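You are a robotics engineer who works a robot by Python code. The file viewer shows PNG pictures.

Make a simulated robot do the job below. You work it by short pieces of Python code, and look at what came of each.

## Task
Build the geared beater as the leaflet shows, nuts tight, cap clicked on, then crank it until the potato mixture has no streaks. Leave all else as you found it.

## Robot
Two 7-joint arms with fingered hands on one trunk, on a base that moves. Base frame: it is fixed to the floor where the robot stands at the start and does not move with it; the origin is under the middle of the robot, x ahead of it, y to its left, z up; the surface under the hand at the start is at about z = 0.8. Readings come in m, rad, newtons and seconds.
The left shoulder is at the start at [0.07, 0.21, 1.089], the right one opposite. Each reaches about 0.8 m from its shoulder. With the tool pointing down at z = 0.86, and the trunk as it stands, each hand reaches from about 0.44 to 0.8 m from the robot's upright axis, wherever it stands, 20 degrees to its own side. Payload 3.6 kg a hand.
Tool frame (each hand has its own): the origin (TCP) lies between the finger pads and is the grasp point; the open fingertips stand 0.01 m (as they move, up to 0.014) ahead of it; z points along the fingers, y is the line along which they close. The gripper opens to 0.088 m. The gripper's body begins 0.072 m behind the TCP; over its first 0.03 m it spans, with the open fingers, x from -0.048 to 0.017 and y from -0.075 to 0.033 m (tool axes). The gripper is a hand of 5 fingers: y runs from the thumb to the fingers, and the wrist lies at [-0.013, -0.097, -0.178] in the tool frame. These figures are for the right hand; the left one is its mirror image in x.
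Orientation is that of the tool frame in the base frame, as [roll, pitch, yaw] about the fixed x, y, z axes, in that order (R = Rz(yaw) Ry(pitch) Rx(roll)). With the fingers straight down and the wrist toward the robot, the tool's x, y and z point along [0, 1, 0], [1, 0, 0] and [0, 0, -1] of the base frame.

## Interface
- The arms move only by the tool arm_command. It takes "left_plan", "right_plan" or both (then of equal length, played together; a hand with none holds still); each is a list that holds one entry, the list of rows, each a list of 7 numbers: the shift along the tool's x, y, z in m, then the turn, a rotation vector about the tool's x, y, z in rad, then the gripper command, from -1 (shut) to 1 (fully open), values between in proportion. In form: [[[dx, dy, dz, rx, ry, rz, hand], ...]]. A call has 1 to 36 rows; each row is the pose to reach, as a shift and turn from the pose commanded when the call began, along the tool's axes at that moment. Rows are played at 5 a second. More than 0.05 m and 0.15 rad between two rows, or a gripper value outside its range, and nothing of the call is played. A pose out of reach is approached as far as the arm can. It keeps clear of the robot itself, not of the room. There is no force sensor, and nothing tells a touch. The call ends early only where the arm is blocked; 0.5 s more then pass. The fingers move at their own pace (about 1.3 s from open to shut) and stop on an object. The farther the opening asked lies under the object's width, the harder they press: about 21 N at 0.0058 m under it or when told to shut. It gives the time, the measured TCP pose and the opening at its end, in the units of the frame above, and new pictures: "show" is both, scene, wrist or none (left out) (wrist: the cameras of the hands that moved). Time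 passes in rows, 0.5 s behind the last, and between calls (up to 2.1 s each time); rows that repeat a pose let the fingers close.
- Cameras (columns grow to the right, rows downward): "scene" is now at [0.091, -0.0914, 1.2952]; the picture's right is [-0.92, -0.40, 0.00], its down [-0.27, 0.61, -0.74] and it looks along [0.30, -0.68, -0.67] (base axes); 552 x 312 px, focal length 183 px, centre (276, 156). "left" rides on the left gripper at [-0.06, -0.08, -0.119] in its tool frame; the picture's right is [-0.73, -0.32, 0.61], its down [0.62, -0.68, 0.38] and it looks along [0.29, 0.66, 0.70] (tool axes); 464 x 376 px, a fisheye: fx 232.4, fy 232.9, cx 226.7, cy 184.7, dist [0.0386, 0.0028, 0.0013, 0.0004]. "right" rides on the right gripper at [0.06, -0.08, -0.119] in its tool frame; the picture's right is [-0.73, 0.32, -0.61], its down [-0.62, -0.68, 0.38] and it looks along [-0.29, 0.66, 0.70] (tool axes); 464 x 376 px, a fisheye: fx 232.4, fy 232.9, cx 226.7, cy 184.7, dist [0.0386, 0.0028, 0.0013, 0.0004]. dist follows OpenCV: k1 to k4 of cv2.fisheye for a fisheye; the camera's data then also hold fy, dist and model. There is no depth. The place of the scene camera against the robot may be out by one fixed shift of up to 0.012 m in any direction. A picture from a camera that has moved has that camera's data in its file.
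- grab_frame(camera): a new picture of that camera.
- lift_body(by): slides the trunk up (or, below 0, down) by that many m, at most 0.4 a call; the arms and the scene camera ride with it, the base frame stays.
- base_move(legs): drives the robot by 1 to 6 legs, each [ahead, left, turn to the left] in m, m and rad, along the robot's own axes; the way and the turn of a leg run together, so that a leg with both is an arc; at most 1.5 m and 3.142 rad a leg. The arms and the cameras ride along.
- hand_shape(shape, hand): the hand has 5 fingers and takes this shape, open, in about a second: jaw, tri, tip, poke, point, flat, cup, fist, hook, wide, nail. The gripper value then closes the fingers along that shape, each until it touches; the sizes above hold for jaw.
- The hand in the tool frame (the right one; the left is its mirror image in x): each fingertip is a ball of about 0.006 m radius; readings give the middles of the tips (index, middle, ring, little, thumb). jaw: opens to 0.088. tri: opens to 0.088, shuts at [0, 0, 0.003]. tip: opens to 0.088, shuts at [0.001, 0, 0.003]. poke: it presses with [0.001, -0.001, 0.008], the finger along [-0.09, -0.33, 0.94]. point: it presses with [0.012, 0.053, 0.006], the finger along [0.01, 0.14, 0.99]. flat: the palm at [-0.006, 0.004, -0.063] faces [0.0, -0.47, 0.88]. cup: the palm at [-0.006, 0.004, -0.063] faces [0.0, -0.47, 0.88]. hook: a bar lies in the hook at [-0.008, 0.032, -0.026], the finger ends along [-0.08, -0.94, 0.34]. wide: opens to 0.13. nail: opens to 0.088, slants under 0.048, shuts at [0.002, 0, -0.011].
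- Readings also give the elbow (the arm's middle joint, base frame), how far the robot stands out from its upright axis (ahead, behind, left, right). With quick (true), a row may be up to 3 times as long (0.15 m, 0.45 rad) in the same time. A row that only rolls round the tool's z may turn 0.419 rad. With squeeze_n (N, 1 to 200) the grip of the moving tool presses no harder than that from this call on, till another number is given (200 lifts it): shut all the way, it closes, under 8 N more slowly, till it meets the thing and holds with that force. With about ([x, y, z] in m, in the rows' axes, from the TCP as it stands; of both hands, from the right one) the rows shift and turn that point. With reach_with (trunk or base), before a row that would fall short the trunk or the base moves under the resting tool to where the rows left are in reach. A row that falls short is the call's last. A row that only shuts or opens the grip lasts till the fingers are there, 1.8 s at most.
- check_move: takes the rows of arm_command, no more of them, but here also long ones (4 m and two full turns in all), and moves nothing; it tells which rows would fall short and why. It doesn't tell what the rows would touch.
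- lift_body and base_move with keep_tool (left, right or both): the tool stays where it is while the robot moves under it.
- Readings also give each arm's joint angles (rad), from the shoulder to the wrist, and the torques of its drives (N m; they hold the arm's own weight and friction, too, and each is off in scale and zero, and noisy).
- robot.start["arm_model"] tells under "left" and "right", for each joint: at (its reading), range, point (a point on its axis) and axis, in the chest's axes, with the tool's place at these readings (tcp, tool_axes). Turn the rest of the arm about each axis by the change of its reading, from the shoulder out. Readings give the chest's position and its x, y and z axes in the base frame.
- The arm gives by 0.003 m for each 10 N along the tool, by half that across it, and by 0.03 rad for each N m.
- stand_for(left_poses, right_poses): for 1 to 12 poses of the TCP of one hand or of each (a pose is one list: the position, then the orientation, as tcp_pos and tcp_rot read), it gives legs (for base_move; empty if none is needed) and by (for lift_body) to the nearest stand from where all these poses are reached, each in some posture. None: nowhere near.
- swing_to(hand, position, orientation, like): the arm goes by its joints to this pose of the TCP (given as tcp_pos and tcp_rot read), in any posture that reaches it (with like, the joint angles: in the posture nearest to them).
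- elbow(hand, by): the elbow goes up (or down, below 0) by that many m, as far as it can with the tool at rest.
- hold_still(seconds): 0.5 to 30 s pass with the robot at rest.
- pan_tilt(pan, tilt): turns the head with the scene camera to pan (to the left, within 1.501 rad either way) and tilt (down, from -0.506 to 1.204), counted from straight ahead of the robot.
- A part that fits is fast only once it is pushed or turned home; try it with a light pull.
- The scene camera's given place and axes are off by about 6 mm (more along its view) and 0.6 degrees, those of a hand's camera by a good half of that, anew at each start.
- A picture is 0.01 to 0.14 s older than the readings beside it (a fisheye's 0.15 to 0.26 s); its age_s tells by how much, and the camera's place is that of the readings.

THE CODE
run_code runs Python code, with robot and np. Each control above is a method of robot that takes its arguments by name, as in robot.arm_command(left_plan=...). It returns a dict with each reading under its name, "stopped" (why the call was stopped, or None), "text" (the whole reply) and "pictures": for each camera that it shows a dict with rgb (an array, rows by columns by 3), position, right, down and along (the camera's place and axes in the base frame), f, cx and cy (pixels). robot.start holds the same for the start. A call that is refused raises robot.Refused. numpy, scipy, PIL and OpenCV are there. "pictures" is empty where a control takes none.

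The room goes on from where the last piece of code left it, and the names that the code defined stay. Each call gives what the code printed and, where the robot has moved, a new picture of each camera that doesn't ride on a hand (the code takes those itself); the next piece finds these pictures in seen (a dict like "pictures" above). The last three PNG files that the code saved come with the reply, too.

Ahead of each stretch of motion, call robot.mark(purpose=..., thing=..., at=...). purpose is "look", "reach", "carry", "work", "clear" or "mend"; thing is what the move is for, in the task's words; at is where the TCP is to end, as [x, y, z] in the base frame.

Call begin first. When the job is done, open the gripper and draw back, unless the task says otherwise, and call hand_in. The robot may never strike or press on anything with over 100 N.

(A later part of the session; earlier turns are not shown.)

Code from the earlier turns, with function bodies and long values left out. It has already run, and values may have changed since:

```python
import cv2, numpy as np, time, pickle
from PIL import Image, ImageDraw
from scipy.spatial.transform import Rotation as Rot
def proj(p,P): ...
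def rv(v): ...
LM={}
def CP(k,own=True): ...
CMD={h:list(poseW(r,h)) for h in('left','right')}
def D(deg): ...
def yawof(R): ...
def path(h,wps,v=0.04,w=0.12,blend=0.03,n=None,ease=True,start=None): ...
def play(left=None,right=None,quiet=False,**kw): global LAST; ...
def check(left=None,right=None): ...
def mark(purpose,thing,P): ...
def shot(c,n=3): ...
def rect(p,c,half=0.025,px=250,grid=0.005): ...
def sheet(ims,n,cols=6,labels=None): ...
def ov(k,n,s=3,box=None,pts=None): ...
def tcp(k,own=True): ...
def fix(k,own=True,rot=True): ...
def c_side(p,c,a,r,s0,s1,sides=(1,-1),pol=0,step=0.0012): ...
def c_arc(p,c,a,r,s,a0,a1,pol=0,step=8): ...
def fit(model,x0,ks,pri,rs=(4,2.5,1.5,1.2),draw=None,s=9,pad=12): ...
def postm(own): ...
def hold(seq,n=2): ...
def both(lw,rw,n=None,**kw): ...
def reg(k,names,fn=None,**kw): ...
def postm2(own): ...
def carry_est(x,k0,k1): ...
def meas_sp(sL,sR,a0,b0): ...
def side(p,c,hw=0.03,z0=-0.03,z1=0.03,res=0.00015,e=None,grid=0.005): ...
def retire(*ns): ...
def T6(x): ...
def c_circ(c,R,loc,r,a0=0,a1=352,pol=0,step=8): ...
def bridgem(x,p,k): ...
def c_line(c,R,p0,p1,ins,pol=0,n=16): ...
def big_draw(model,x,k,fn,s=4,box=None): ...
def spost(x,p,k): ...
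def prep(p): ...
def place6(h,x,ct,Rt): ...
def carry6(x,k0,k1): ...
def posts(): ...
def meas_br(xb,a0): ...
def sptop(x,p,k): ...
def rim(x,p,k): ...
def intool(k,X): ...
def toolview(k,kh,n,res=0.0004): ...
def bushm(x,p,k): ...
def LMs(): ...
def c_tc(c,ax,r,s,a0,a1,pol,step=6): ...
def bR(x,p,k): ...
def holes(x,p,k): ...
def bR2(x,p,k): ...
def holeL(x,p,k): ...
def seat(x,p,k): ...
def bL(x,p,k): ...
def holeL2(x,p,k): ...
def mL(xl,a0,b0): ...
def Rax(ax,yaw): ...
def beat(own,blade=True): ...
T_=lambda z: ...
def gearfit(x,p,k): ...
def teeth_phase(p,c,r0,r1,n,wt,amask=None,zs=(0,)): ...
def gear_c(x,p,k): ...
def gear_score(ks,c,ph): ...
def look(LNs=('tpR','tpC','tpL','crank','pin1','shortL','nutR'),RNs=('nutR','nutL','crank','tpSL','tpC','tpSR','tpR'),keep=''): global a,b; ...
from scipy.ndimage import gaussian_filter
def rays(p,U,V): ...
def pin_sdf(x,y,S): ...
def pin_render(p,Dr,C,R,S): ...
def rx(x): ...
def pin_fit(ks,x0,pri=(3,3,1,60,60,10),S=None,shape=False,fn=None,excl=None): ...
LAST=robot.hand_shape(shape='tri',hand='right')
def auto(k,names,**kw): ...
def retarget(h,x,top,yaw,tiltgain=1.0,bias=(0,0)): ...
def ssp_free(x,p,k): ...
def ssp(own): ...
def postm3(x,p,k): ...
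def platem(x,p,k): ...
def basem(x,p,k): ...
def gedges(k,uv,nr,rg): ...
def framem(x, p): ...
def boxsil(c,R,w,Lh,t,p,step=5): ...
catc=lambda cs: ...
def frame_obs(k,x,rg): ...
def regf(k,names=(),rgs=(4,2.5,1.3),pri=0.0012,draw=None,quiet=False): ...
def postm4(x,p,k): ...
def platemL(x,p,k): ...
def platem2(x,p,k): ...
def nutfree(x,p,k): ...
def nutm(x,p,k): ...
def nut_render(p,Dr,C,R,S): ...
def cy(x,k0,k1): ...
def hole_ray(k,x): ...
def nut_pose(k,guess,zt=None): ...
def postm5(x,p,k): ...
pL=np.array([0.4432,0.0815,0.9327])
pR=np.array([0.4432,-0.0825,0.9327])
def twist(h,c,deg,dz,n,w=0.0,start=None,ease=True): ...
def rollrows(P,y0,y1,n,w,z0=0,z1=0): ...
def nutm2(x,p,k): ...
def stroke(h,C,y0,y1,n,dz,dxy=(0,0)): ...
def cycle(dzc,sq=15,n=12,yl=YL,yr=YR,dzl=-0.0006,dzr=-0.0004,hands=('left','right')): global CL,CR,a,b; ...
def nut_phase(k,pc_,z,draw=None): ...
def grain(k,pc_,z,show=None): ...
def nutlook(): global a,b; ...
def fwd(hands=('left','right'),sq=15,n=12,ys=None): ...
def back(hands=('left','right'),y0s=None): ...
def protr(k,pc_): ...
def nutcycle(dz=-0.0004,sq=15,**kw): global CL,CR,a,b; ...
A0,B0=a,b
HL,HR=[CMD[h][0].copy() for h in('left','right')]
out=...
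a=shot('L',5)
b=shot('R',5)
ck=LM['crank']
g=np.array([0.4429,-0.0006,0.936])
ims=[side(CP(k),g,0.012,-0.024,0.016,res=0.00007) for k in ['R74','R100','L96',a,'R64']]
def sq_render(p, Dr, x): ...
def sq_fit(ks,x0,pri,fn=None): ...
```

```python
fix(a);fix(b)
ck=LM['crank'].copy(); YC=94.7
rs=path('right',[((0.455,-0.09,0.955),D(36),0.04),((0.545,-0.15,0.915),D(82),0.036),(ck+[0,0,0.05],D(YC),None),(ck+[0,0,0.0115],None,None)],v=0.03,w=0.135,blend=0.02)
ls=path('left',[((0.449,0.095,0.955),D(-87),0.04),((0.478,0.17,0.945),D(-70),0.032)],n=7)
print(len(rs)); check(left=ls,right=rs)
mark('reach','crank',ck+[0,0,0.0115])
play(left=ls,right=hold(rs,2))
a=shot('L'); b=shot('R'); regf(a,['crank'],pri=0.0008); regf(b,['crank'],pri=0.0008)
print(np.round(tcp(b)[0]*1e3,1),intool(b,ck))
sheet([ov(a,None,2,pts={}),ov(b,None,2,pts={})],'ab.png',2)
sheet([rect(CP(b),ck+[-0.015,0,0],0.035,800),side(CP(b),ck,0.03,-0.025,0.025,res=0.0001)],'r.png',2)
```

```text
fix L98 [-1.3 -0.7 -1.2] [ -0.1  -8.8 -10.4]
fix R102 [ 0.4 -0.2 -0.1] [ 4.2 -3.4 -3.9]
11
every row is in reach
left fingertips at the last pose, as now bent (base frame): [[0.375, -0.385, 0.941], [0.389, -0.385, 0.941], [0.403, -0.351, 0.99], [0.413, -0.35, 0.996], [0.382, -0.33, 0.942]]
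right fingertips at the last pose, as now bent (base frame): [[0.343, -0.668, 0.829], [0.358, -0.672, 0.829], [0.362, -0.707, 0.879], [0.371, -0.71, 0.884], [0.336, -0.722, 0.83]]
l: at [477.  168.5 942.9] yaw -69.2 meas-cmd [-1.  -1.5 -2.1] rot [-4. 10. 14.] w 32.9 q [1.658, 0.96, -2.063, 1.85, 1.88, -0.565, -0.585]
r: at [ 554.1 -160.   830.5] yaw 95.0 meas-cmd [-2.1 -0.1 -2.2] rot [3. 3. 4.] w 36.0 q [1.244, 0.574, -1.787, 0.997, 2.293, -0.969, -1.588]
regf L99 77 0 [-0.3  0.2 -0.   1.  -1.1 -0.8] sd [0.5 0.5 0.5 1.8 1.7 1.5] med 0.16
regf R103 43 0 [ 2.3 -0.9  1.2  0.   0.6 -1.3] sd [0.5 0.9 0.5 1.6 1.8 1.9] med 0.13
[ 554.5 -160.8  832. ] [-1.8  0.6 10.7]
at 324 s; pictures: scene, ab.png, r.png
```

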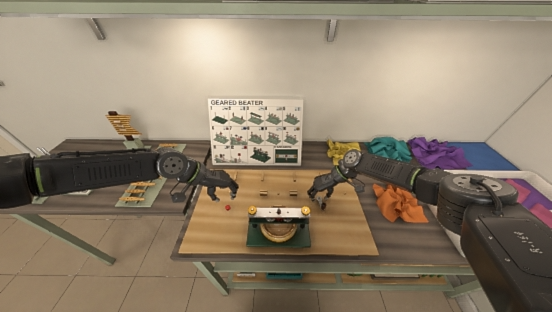

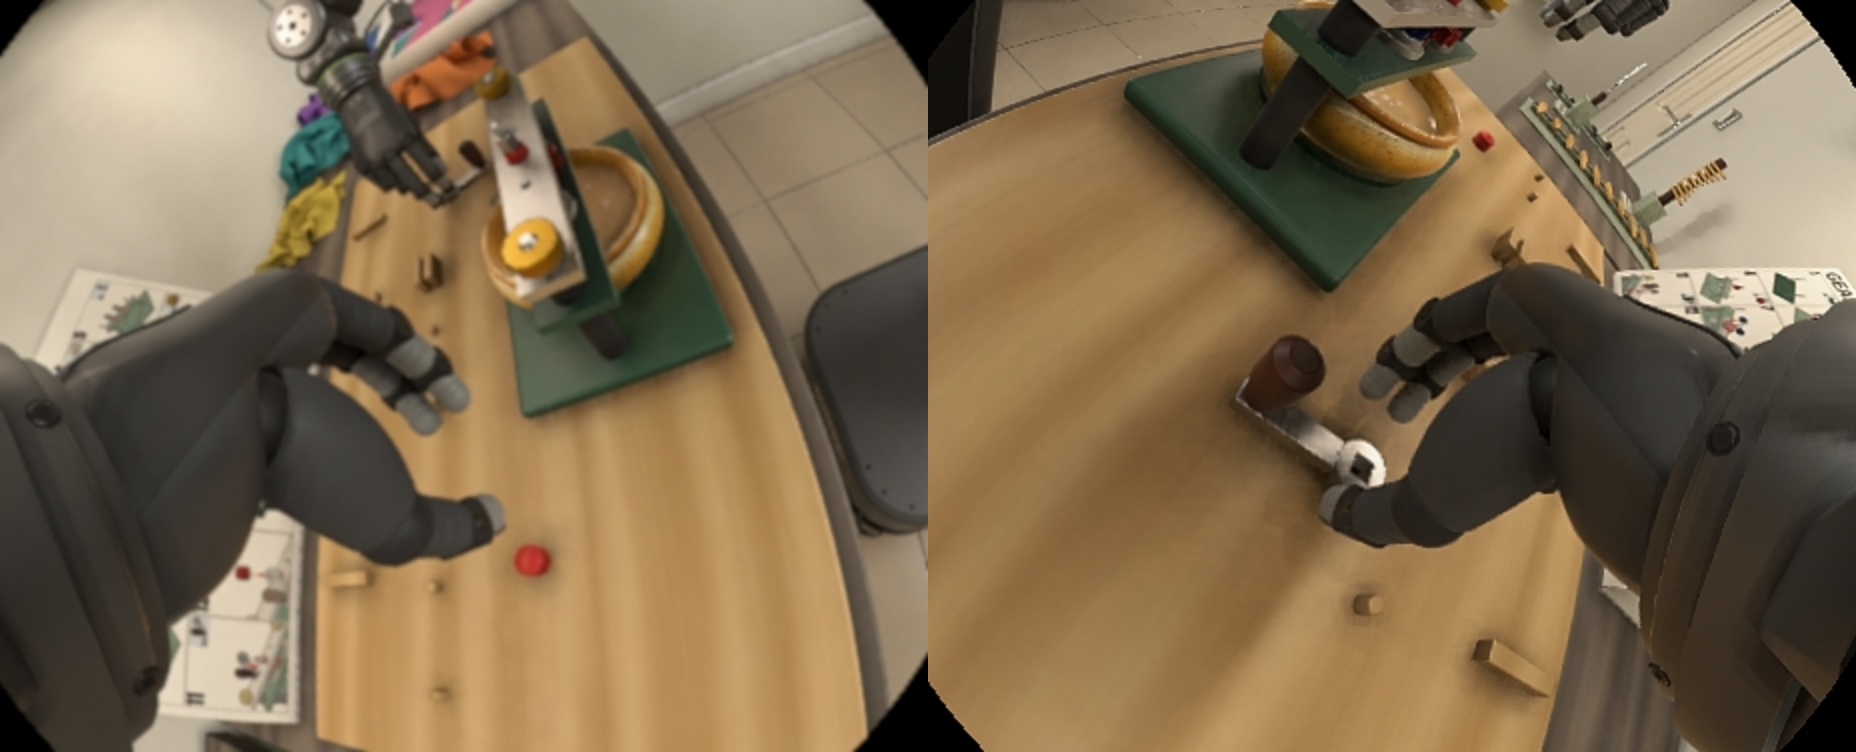

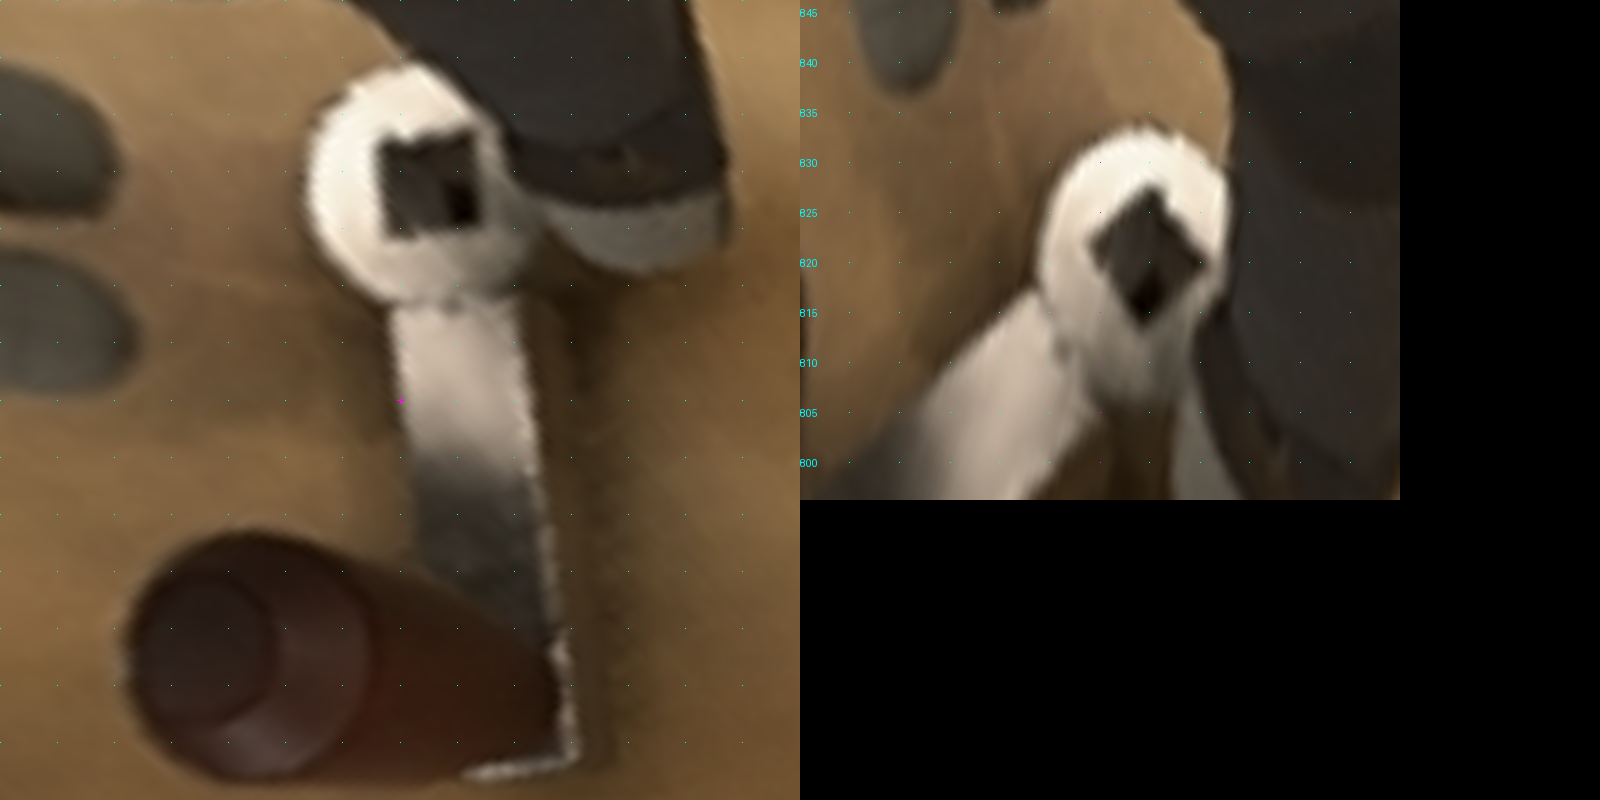

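```python
retire('crank')
def crankR(x): return Rot.from_rotvec([x[3]*1e-3,x[4]*1e-3,0]).as_matrix()@Rot.from_euler('z',x[5],degrees=True).as_matrix()
def crankm(x,p,k):
    # x: hub top centre, tilt mrad, direction of the arm (deg); hs, knob radius pos, knob shoulder z, knob r, arm half width, arm end
    c=x[:3]*1e-3; R=crankR(x); hs,kx,kz,kr,aw,ae=x[6:12]; out=[]
    for i in range(4):
        Q=rv(np.array([0,0,i*np.pi/2])); out+=c_line(c,R,Q@[hs,-hs+1,0],Q@[hs,hs-1,0],Q@[-1,0,0],1,8)
    out+=c_circ(c,R,[0,0,0],10.5,*HUBARC,pol=-1)
    kc=c+R@np.array([kx,0,kz])*1e-3; ax=R[:,2]
    out+=c_arc(p,kc,ax,kr*1e-3,0,80,130,1)+c_arc(p,kc,ax,kr*1e-3,0,230,280,1)+c_side(p,kc,ax,kr*1e-3,-0.008,0,pol=1)
    out+=c_line(c,R,[13,-aw,-1.5],[22,-aw,-1.5],[0,1,0],0,8)+c_line(c,R,[13,aw,-1.5],[44,aw,-1.5],[0,-1,0],0,16)
    return out
HUBARC=(215,320)
dr=[]
xc=fit(crankm,[560,-162.5,821.2,0,0,185.5,4.4,45,26,8.75,5.7,51],[b,'R100'],[3,3,.3,3,3,5,.5,2,3,.5,.5,.1],draw=dr)
xc=fit(crankm,xc,[b],[3,3,.3,3,3,5,.2,.5,.5,.3,.3,.1],draw=dr)
print(intool(b,xc[:3]*1e-3)); sheet(dr,'d.png',3)
```

```text
x [ 560.42 -161.73  820.17   -0.2    -0.44  186.8     4.54   45.22   27.27    9.05    5.46   51.  ] sd [0.13 0.12 0.16 2.9  2.84 0.21 0.07 0.17 0.36 0.07 0.1  0.1 ] med 0.18 n 164/177
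  x [ 560.59 -161.8   820.16   -0.4    -0.56  186.7     4.6    45.38   27.25    9.05    5.43   51.  ] sd [0.16 0.22 0.29 2.94 2.92 0.32 0.08 0.18 0.33 0.08 0.11 0.1 ] med 0.12 n 94/97
[-6.  -1.6 11.8]
at 324 s; pictures: d.png
```

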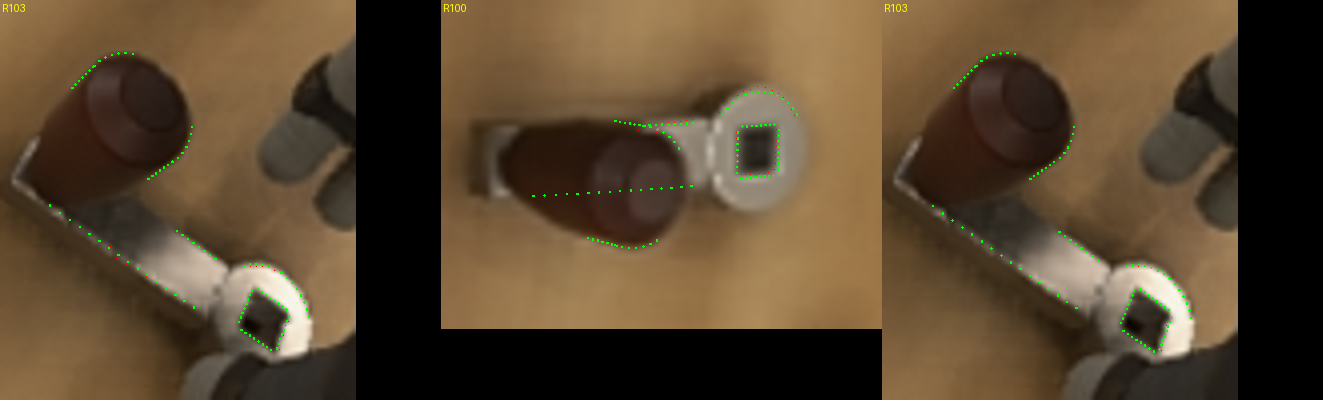

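```python
fix(b)
Rg=D(xc[5]-90); T=np.r_[xc[:2]*1e-3,0.8192]-Rg@[0,0.0005,0]
mark('reach','crank',T)
s=path('right',[(T+[0,0,0.006],Rg,0.033),(T,Rg,0.03)],n=4,blend=0.002)
play(right=hold(s,2))
b=shot('R'); regf(b,[],pri=0.0008)
xc1=fit(crankm,xc,[b],[3,3,.3,3,3,3,.01,.01,.01,.01,.01,.01]); it=intool(b,xc1[:3]*1e-3); print(it,np.round(tcp(b)[0]*1e3,1),LAST['right_fingertips'])
```

```text
fix R103 [-1.7 -0.8 -0.8] [3.9 6.  4.1]
r: at [ 560.9 -161.9  820.3] yaw 96.5 meas-cmd [0.3 0.4 1.1] rot [-5. -3. -3.] w 31.1 q [1.213, 0.517, -1.765, 0.876, 2.297, -1.016, -1.66]
regf R104 46 0 [ 0.9  0.2  0.5  0.   0.2 -0.8] sd [0.4 0.7 0.4 1.5 1.6 1.4] med 0.08
  x [ 560.37 -161.22  820.13   -1.02    0.56  187.52    4.6    45.38   27.25    9.05    5.43   51.  ] sd [0.09 0.18 0.22 2.92 2.44 0.28 0.01 0.01 0.01 0.01 0.01 0.01] med 0.14 n 82/88
[1.8 0.8 0. ] [ 562.2 -161.8  820.2] [[0.007, 0.0217, 0.0032], [-0.0085, 0.0214, 0.0025], [-0.0211, -0.0057, -0.0469], [-0.0297, -0.0062, -0.0527], [-0.0003, -0.0226, 0.0016]]
at 326 s; pictures: scene
```

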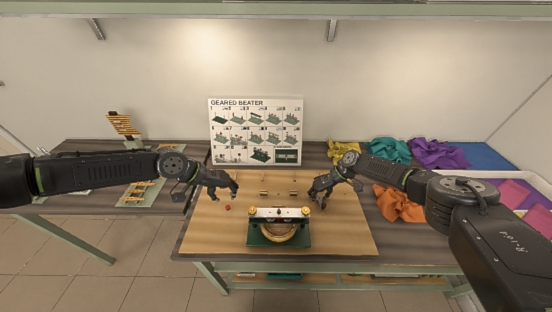

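```python
fix(b)
Rg=D(xc1[5]-90.4)@rv(np.array([-0.025,0,0])); T=CMD['right'][0]+Rg@[0.0016,0.0002,0]+[0,0,-0.0014]
mark('reach','crank',T)
play(right=[(T+[0,0,0.0007],Rg,0.027),(T,Rg,0.027),(T,Rg,0.0),(T,Rg,0.0)],squeeze_n=10)
b=shot('R'); regf(b,[],pri=0.0008); dr=[]
xc2=fit(crankm,xc1,[b],[3,3,.3,10,10,5,.01,.01,.01,.01,.01,.01],draw=dr); it=intool(b,xc2[:3]*1e-3); print(it,np.round(tcp(b)[0]*1e3,1),LAST['right_fingertips'])
sheet([ov(b,None,7,(140,150,270,280),{}),dr[0]],'z.png',2)
```

```text
fix R104 [1.6 0.5 1. ] [-4.7 -2.5 -4.2]
r: at [ 559.7 -163.6  820.1] yaw 97.2 meas-cmd [-0.9 -1.7  1.3] rot [-2.  5.  2.] w 16.3 q [1.197, 0.51, -1.74, 0.843, 2.318, -1.052, -1.703]
regf R105 48 0 [ 1.6  0.4  0.5  0.  -0.  -0.9] sd [0.4 0.7 0.4 1.5 1.6 1.5] med 0.10
  x [ 560.6  -161.14  820.23   -2.18    0.9   188.      4.6    45.38   27.25    9.05    5.43   51.  ] sd [0.12 0.2  0.23 8.07 4.22 0.36 0.01 0.01 0.01 0.01 0.01 0.01] med 0.16 n 76/83
[ 0.2  1.  -0.1] [ 560.9 -162.1  820.1] [[0.0081, 0.0128, 0.0034], [-0.0073, 0.0132, 0.0039], [-0.0212, -0.0055, -0.0522], [-0.0295, -0.007, -0.0567], [-0.0001, -0.0138, 0.0021]]
at 328 s; pictures: scene, z.png
```

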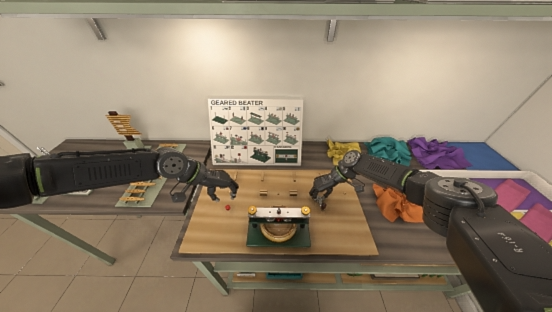

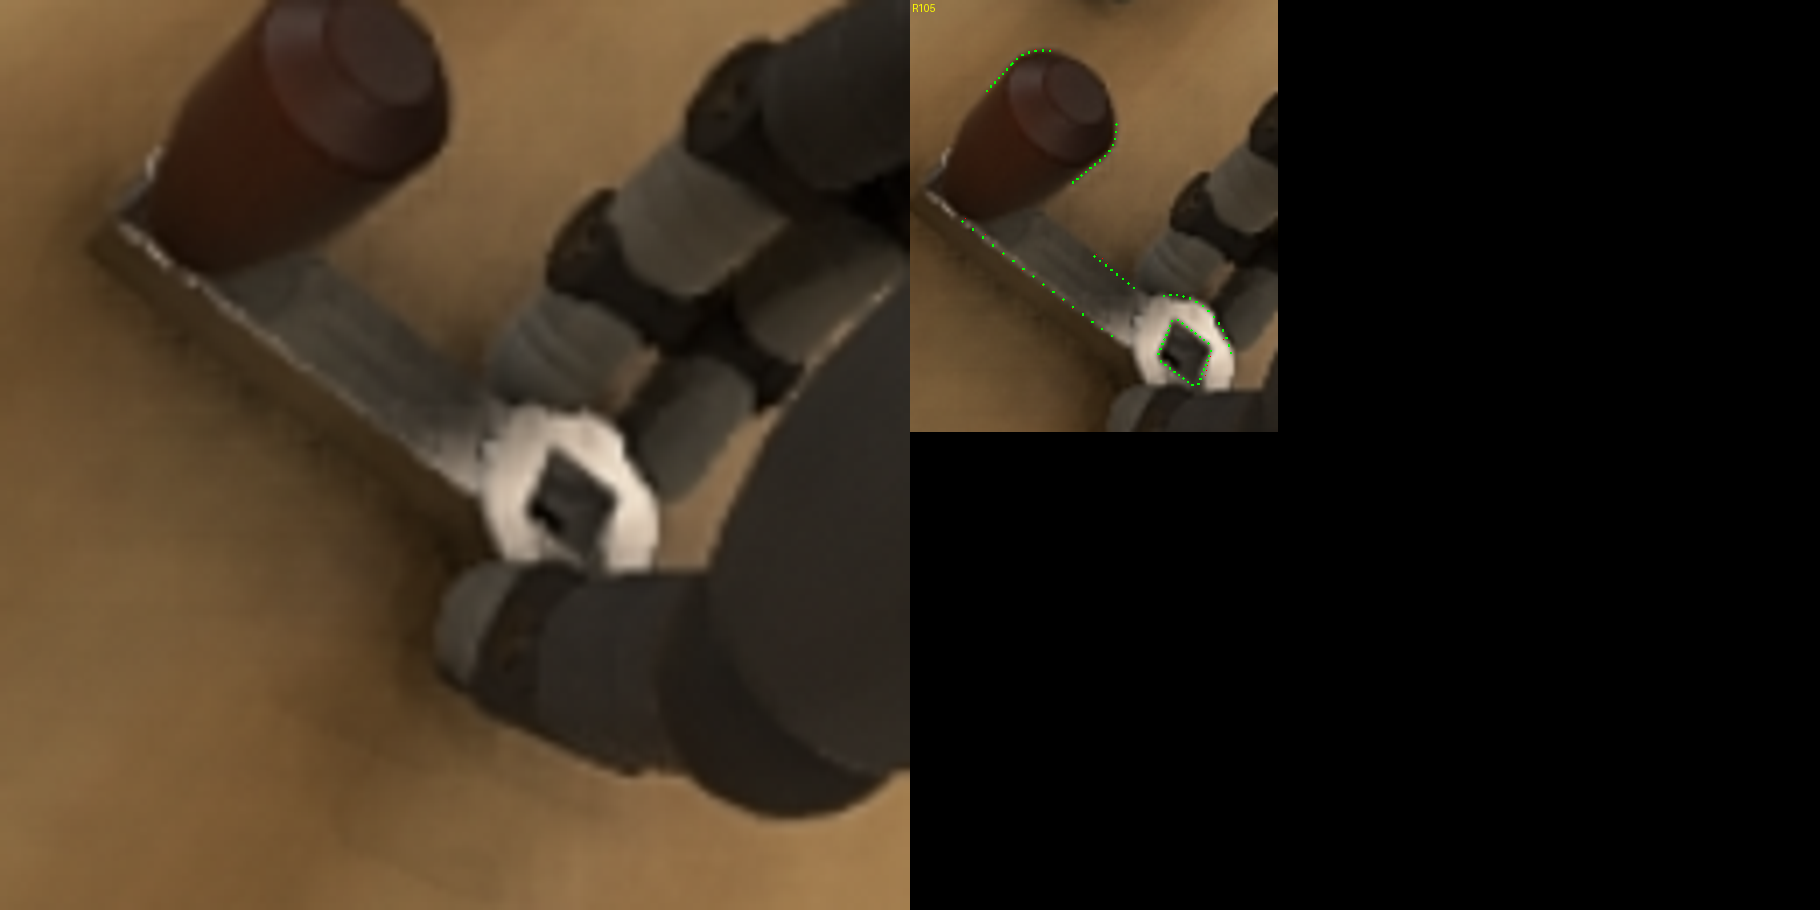

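```python
def carryc(x,k0,k1):
    P0,R0_=tcp(k0);P1,R1_=tcp(k1); Rr=R1_@R0_.T; y=np.array(x,float); y[:3]=(P1+Rr@(y[:3]*1e-3-P0))*1e3; M=Rr@crankR(x)
    ax=M[:,2]; y[3]=-ax[1]*1e3; y[4]=ax[0]*1e3; y[5]=np.degrees(np.arctan2(M[1,0],M[0,0]))%360; return y
P0=CMD['right'][0].copy()
mark('carry','crank',P0+[0,0,0.03])
play(right=hold(path('right',[(P0+[0,0,0.03],None,None)],n=4),1))
b0=b; b=shot('R'); regf(b,[],pri=0.0008); dr=[]
xc3=fit(crankm,carryc(xc2,b0,b),[b],[3,3,3,100,100,10,.01,.01,.01,.01,.01,.01],draw=dr,rs=(6,4,2.5,1.5,1.2)); it=intool(b,xc3[:3]*1e-3); print(it,np.round(tcp(b)[0]*1e3,1),LAST['right_fingertips'])
sheet([ov(b,None,7,(140,150,270,280),{}),dr[0]],'z.png',2)
```

```text
r: at [ 558.  -160.6  846.5] yaw 97.4 meas-cmd [-2.6  1.3 -2.3] rot [0. 3. 4.] w 15.9 q [1.248, 0.571, -1.738, 0.97, 2.286, -1.044, -1.621]
regf R106 55 0 [ 0.5 -2.1 -0.6 -1.1  0.1 -0.3] sd [0.4 0.8 0.5 2.2 1.5 1.3] med 0.11
  x [ 558.1  -161.17  845.54   46.59  -53.81  186.08    4.6    45.38   27.25    9.05    5.43   51.  ] sd [ 0.17  0.37  0.42 13.67  6.14  0.41  0.01  0.01  0.01  0.01  0.01  0.01] med 0.19 n 71/86
[0.3 1.  0. ] [ 558.5 -162.1  845.5] [[0.0081, 0.0128, 0.0034], [-0.0072, 0.0136, 0.0031], [-0.0213, -0.0047, -0.0553], [-0.0312, -0.004, -0.0587], [-0.0001, -0.0138, 0.0021]]
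at 329 s; pictures: scene, z.png
```

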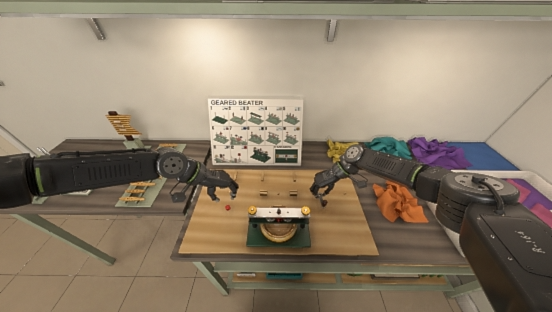

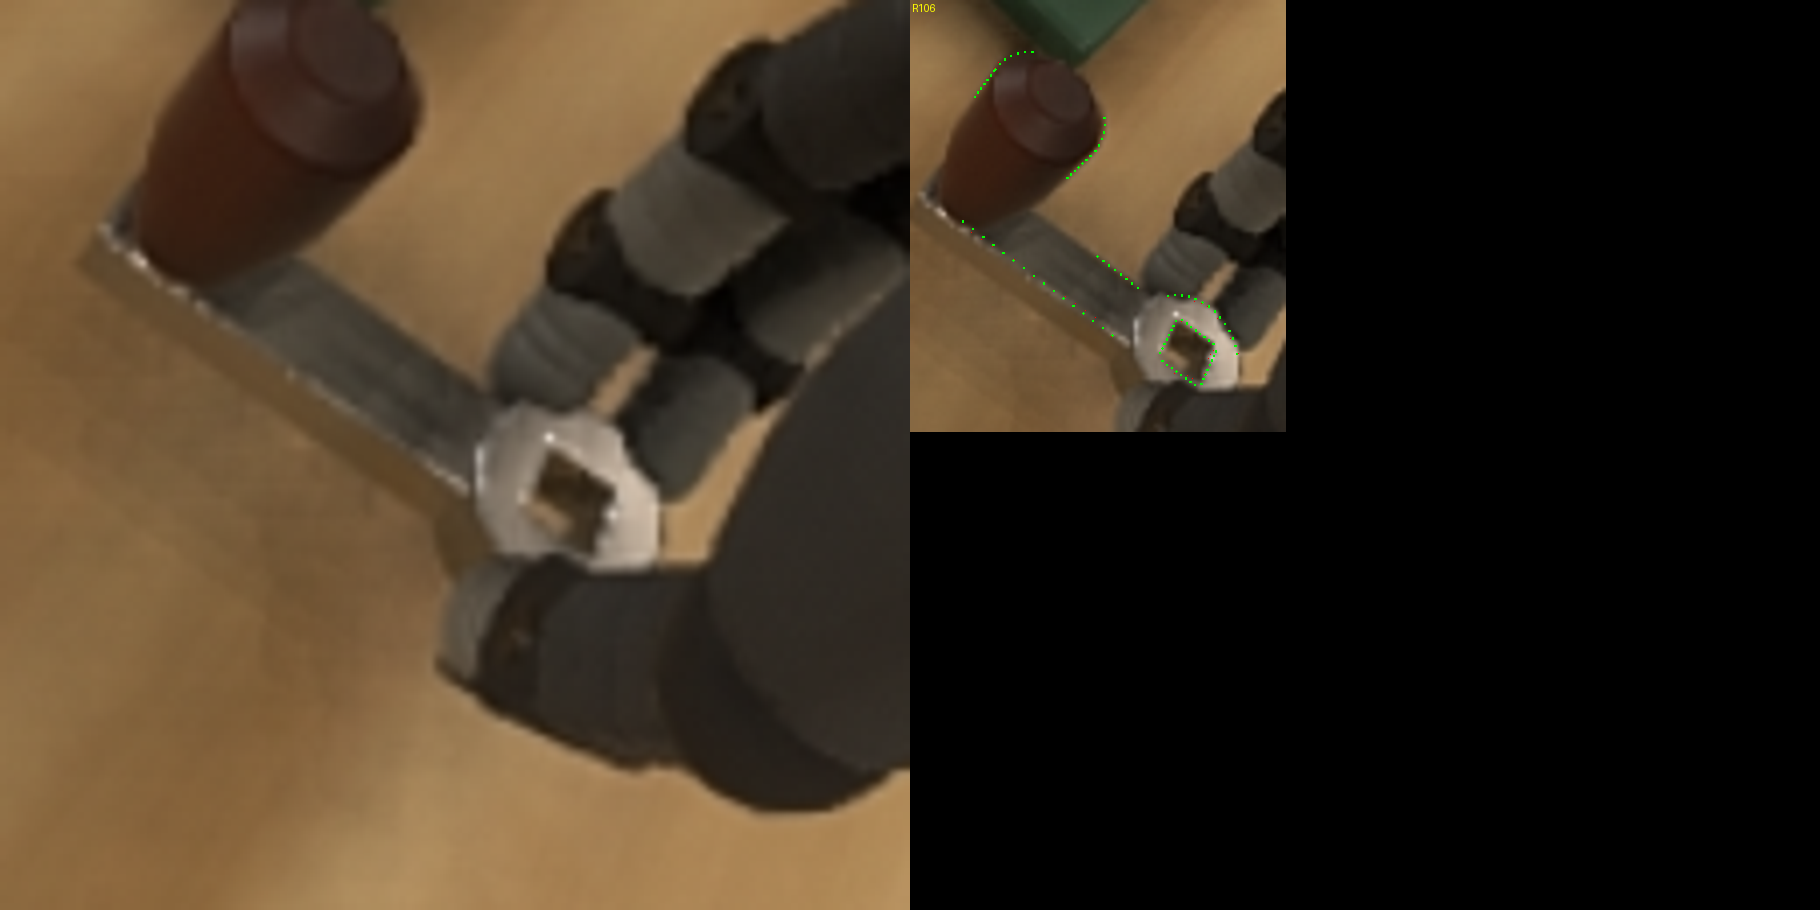

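```python
ov('R106','r.png',3,pts={}); ov('L99','l.png',3,pts={})
s=shot('S',1); ov(s,'s.png',3,pts={})
print({k:np.round(v,4) for k,v in LM.items()})
```

```text
{'baseFL': array([0.5074, 0.1025, 0.8266]), 'baseFR': array([ 0.5082, -0.1035,  0.8257]), 'baseNL': array([0.3771, 0.1021, 0.8243]), 'baseNR': array([ 0.3778, -0.1039,  0.823 ]), 'brBL': array([0.6731, 0.1567, 0.8301]), 'brBR': array([0.6728, 0.1019, 0.8303]), 'brL': array([0.6726, 0.2113, 0.8305]), 'brPin': array([0.6731, 0.1296, 0.8436]), 'brR': array([0.6728, 0.0474, 0.8305]), 'bt1': array([0.5828, 0.0595, 0.8646]), 'bt2': array([ 0.583 , -0.0603,  0.8645]), 'bushL': array([0.4468, 0.235 , 0.824 ]), 'bushR': array([ 0.4305, -0.1518,  0.8244]), 'cap': array([0.5158, 0.1914, 0.8237]), 'crank': array([ 0.5562, -0.1599,  0.8212]), 'gear': array([0.5293, 0.1401, 0.8646]), 'knob': array([ 0.5113, -0.165 ,  0.849 ]), 'longL': array([0.5883, 0.2689, 0.8679]), 'longR': array([ 0.588 , -0.2706,  0.8682]), 'matFL': array([0.7177, 0.3186, 0.8118]), 'matFR': array([ 0.717 , -0.3204,  0.8112]), 'matNL': array([0.3573, 0.3194, 0.8115]), 'matNR': array([ 0.3567, -0.32  ,  0.8107]), 'nutL': array([0.5884, 0.1255, 0.8263]), 'nutR': array([ 0.4752, -0.1449,  0.8262]), 'pin1': array([ 0.6259, -0.059 ,  0.8216]), 'pin2': array([ 0.5988, -0.1049,  0.8218]), 'postL': array([0.4433, 0.0816, 0.9327]), 'postR': array([ 0.4434, -0.0825,  0.9327]), 'shortL': array([0.5466, 0.2644, 0.8326]), 'shortR': array([ 0.4849, -0.2904,  0.8323]), 'tpC': array([ 0.6729, -0.1304,  0.8292]), 'tpL': array([ 0.6727, -0.0485,  0.8294]), 'tpR': array([ 0.673 , -0.2124,  0.8291]), 'tpSL': array([ 0.673 , -0.1029,  0.8292]), 'tpSR': array([ 0.6729, -0.158 ,  0.8292]), 'bsR': array([ 0.442 , -0.0287,  0.8943]), 'bsL': array([0.4419, 0.027 , 0.8945])}
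at 329 s; pictures: r.png, l.png, s.png
```

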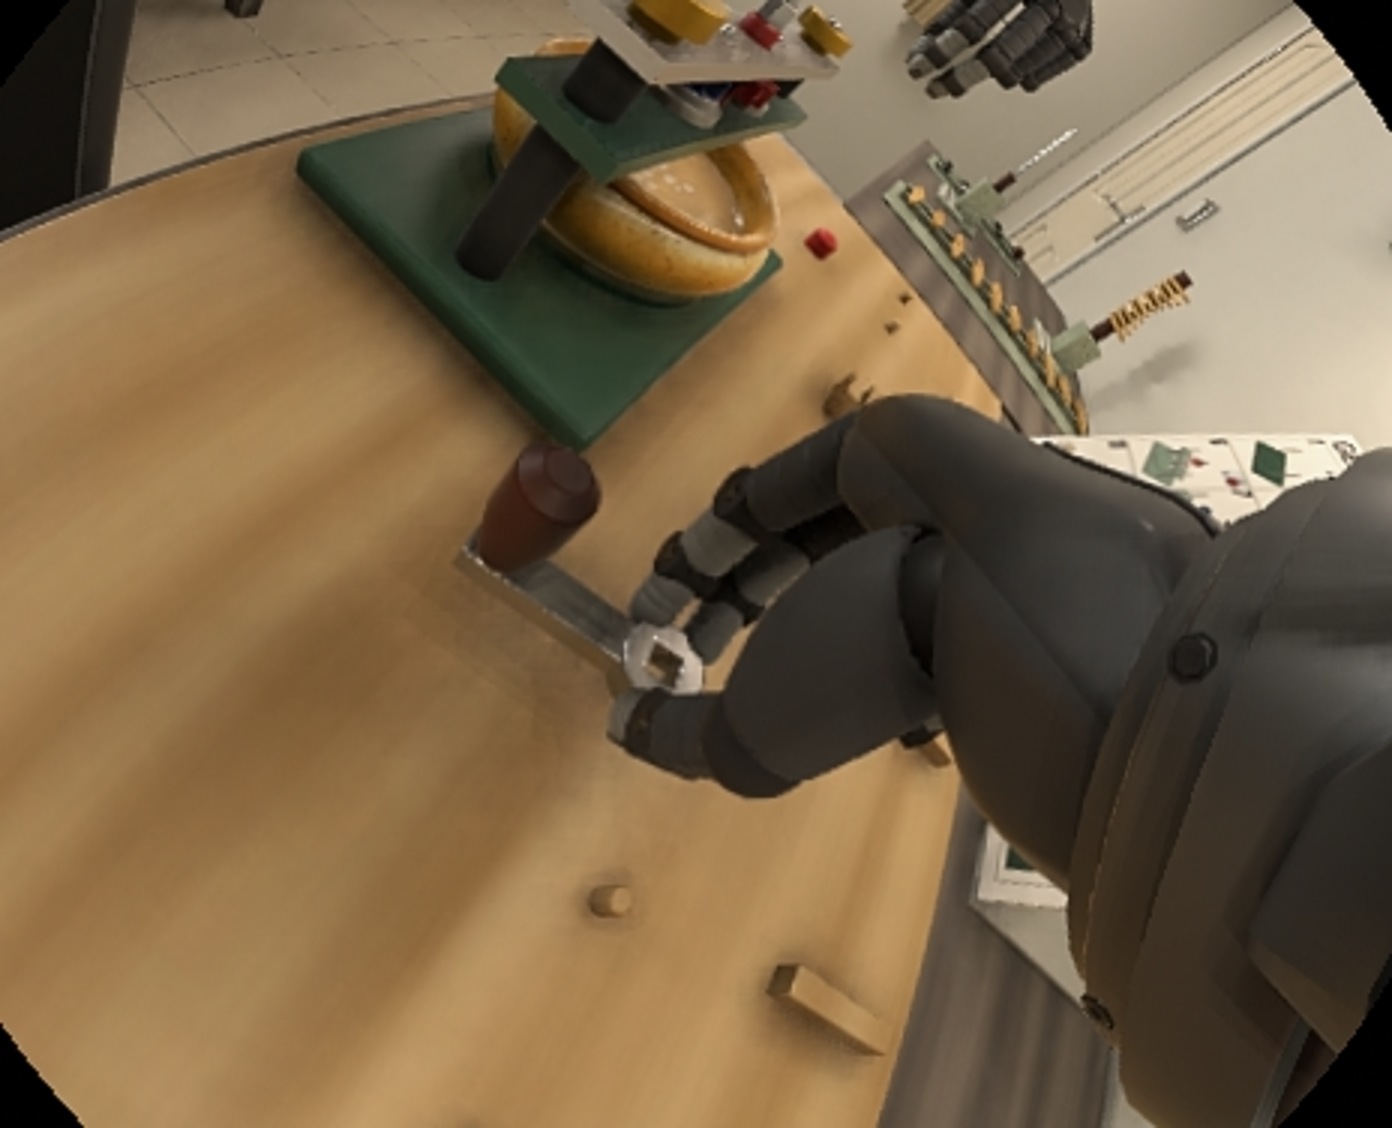

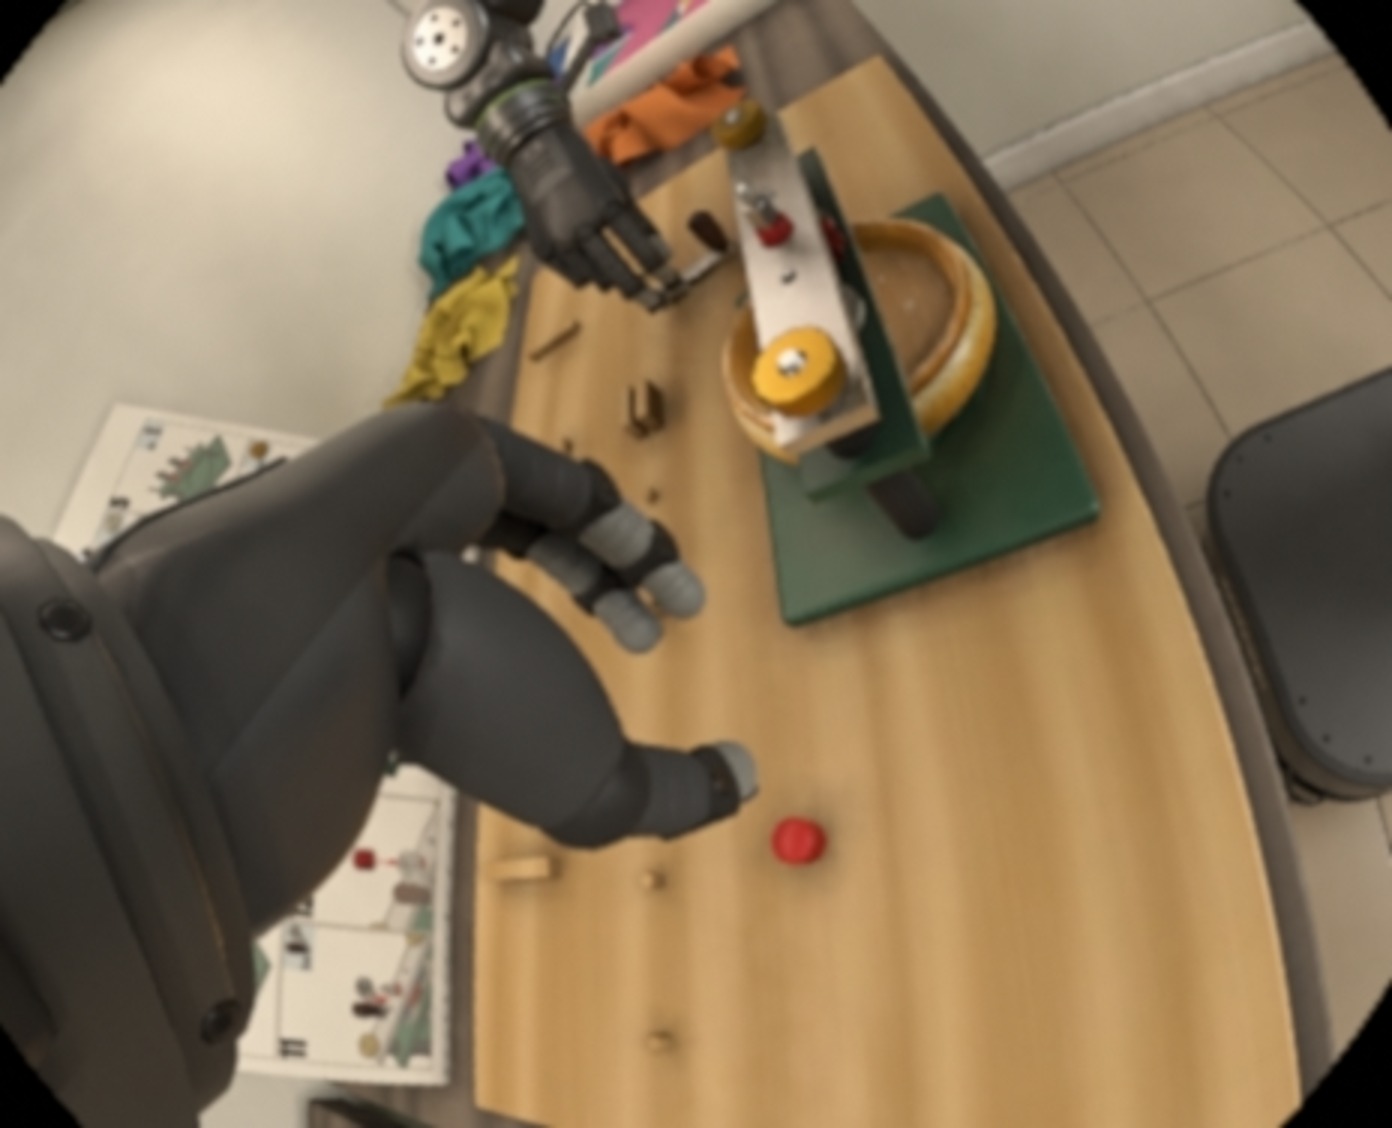

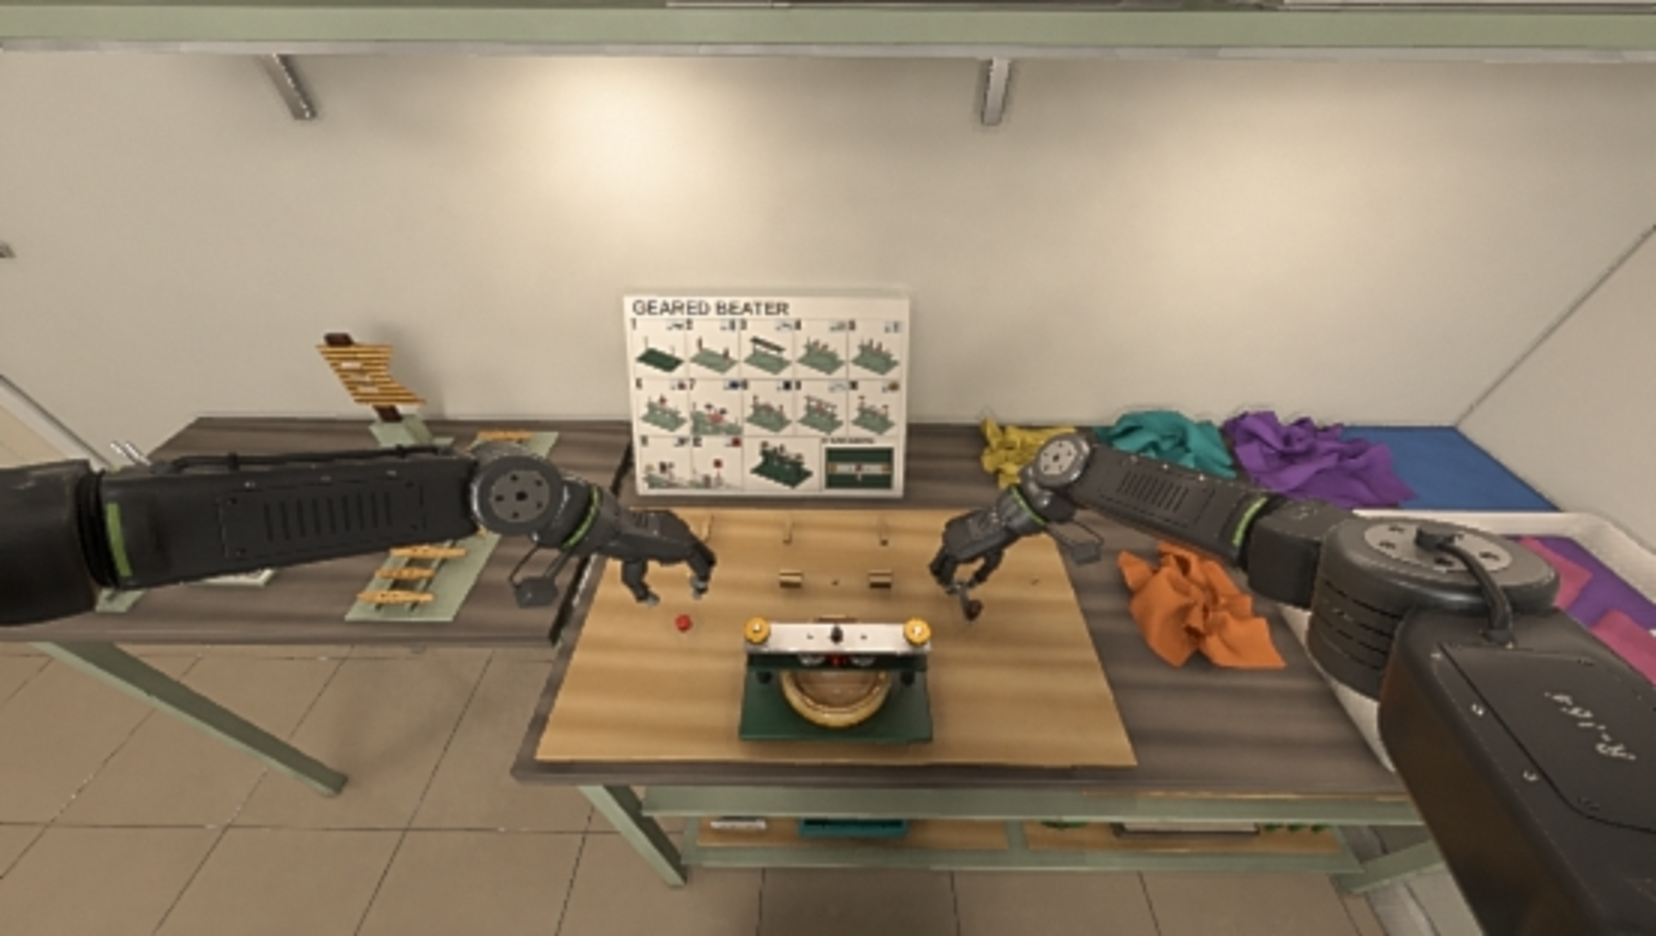

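```python
fix(b)
G=np.array([0.4425,-0.0006,0.0])
P,R=retarget('right',xc3,G+[0,0,0.959],139.3)
print(P,yawof(R))
seq=path('right',[((0.552,-0.150,0.945),D(85),0.0),((0.480,-0.045,0.975),R,0.0),(P,R,0.0)],v=0.028,w=0.1,blend=0.035)
print(len(seq),np.round([s[0] for s in seq],3))
c=check(right=seq)
```

```text
fix R106 [-2.1 -0.3 -3.2] [0.8 3.8 3.6]
[ 0.4421 -0.0016  0.959 ] 50.5185776840037
13 [[ 0.557 -0.16   0.866]
 [ 0.555 -0.156  0.893]
 [ 0.553 -0.153  0.92 ]
 [ 0.548 -0.145  0.939]
 [ 0.539 -0.131  0.95 ]
 [ 0.528 -0.114  0.955]
 [ 0.516 -0.097  0.96 ]
 [ 0.504 -0.08   0.965]
 [ 0.493 -0.063  0.97 ]
 [ 0.48  -0.046  0.972]
 [ 0.464 -0.027  0.968]
 [ 0.449 -0.01   0.962]
 [ 0.442 -0.002  0.959]]
every row is in reach
right fingertips at the last pose, as now bent (base frame): [[0.298, -0.494, 0.958], [0.307, -0.507, 0.957], [0.3, -0.531, 1.014], [0.306, -0.54, 1.018], [0.279, -0.515, 0.959]]
at 329 s; pictures: scene
```

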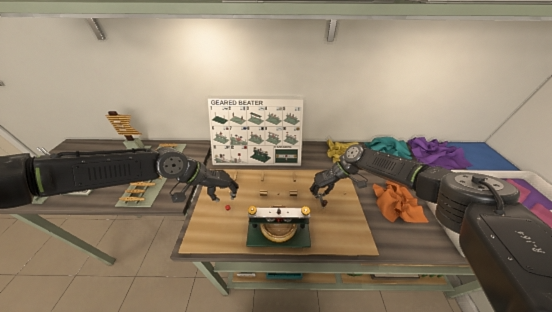

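```python
mark('carry','crank',P)
play(right=hold(seq,2))
b0=b; a=shot('L'); b=shot('R')
regf(a,[],pri=0.0008); regf(b,[],pri=0.0008)
xg=carryc(xc3,b0,b); print(np.round(xg,1))
ims=[]
xc4=fit(crankm,xg,[b],[3,3,3,100,100,10]+[.01]*6,draw=ims)
sheet(ims,'f.png',2)
ov(b,'r.png',6,box=(120,110,320,290),pts={'st':G+[0,0,.942],'sq':G+[0,0,.934]}); ov(a,'l.png',6,box=(170,10,350,170),pts={'st':G+[0,0,.942],'hub':xc4[:3]*1e-3})
```

```text
r: at [441.8  -0.5 962. ] yaw 50.5 meas-cmd [-0.3  1.1  3. ] rot [ 1. -6.  0.] w 15.3 q [1.71, 0.581, -2.051, 2.058, 0.974, -0.651, 0.946]
regf L100 78 0 [-0.2  0.4 -0.3  1.5 -1.4 -0.5] sd [0.5 0.5 0.6 2.1 1.8 1.4] med 0.16
regf R107 42 0 [ 0.9  1.  -0.9  1.  -0.1 -0.4] sd [0.4 0.6 0.4 2.1 1.5 1.5] med 0.12
[442.9   1.7 962.8   0.4  -5.5 139.3   4.6  45.4  27.3   9.1   5.4  51. ]
  x [443.68   2.62 961.97 -39.89 -30.39 138.91   4.6   45.38  27.25   9.05   5.43  51.  ] sd [ 0.3   0.17  0.4  12.49  8.5   0.39  0.01  0.01  0.01  0.01  0.01  0.01] med 0.18 n 79/87
at 333 s; pictures: scene, f.png, r.png, l.png
```

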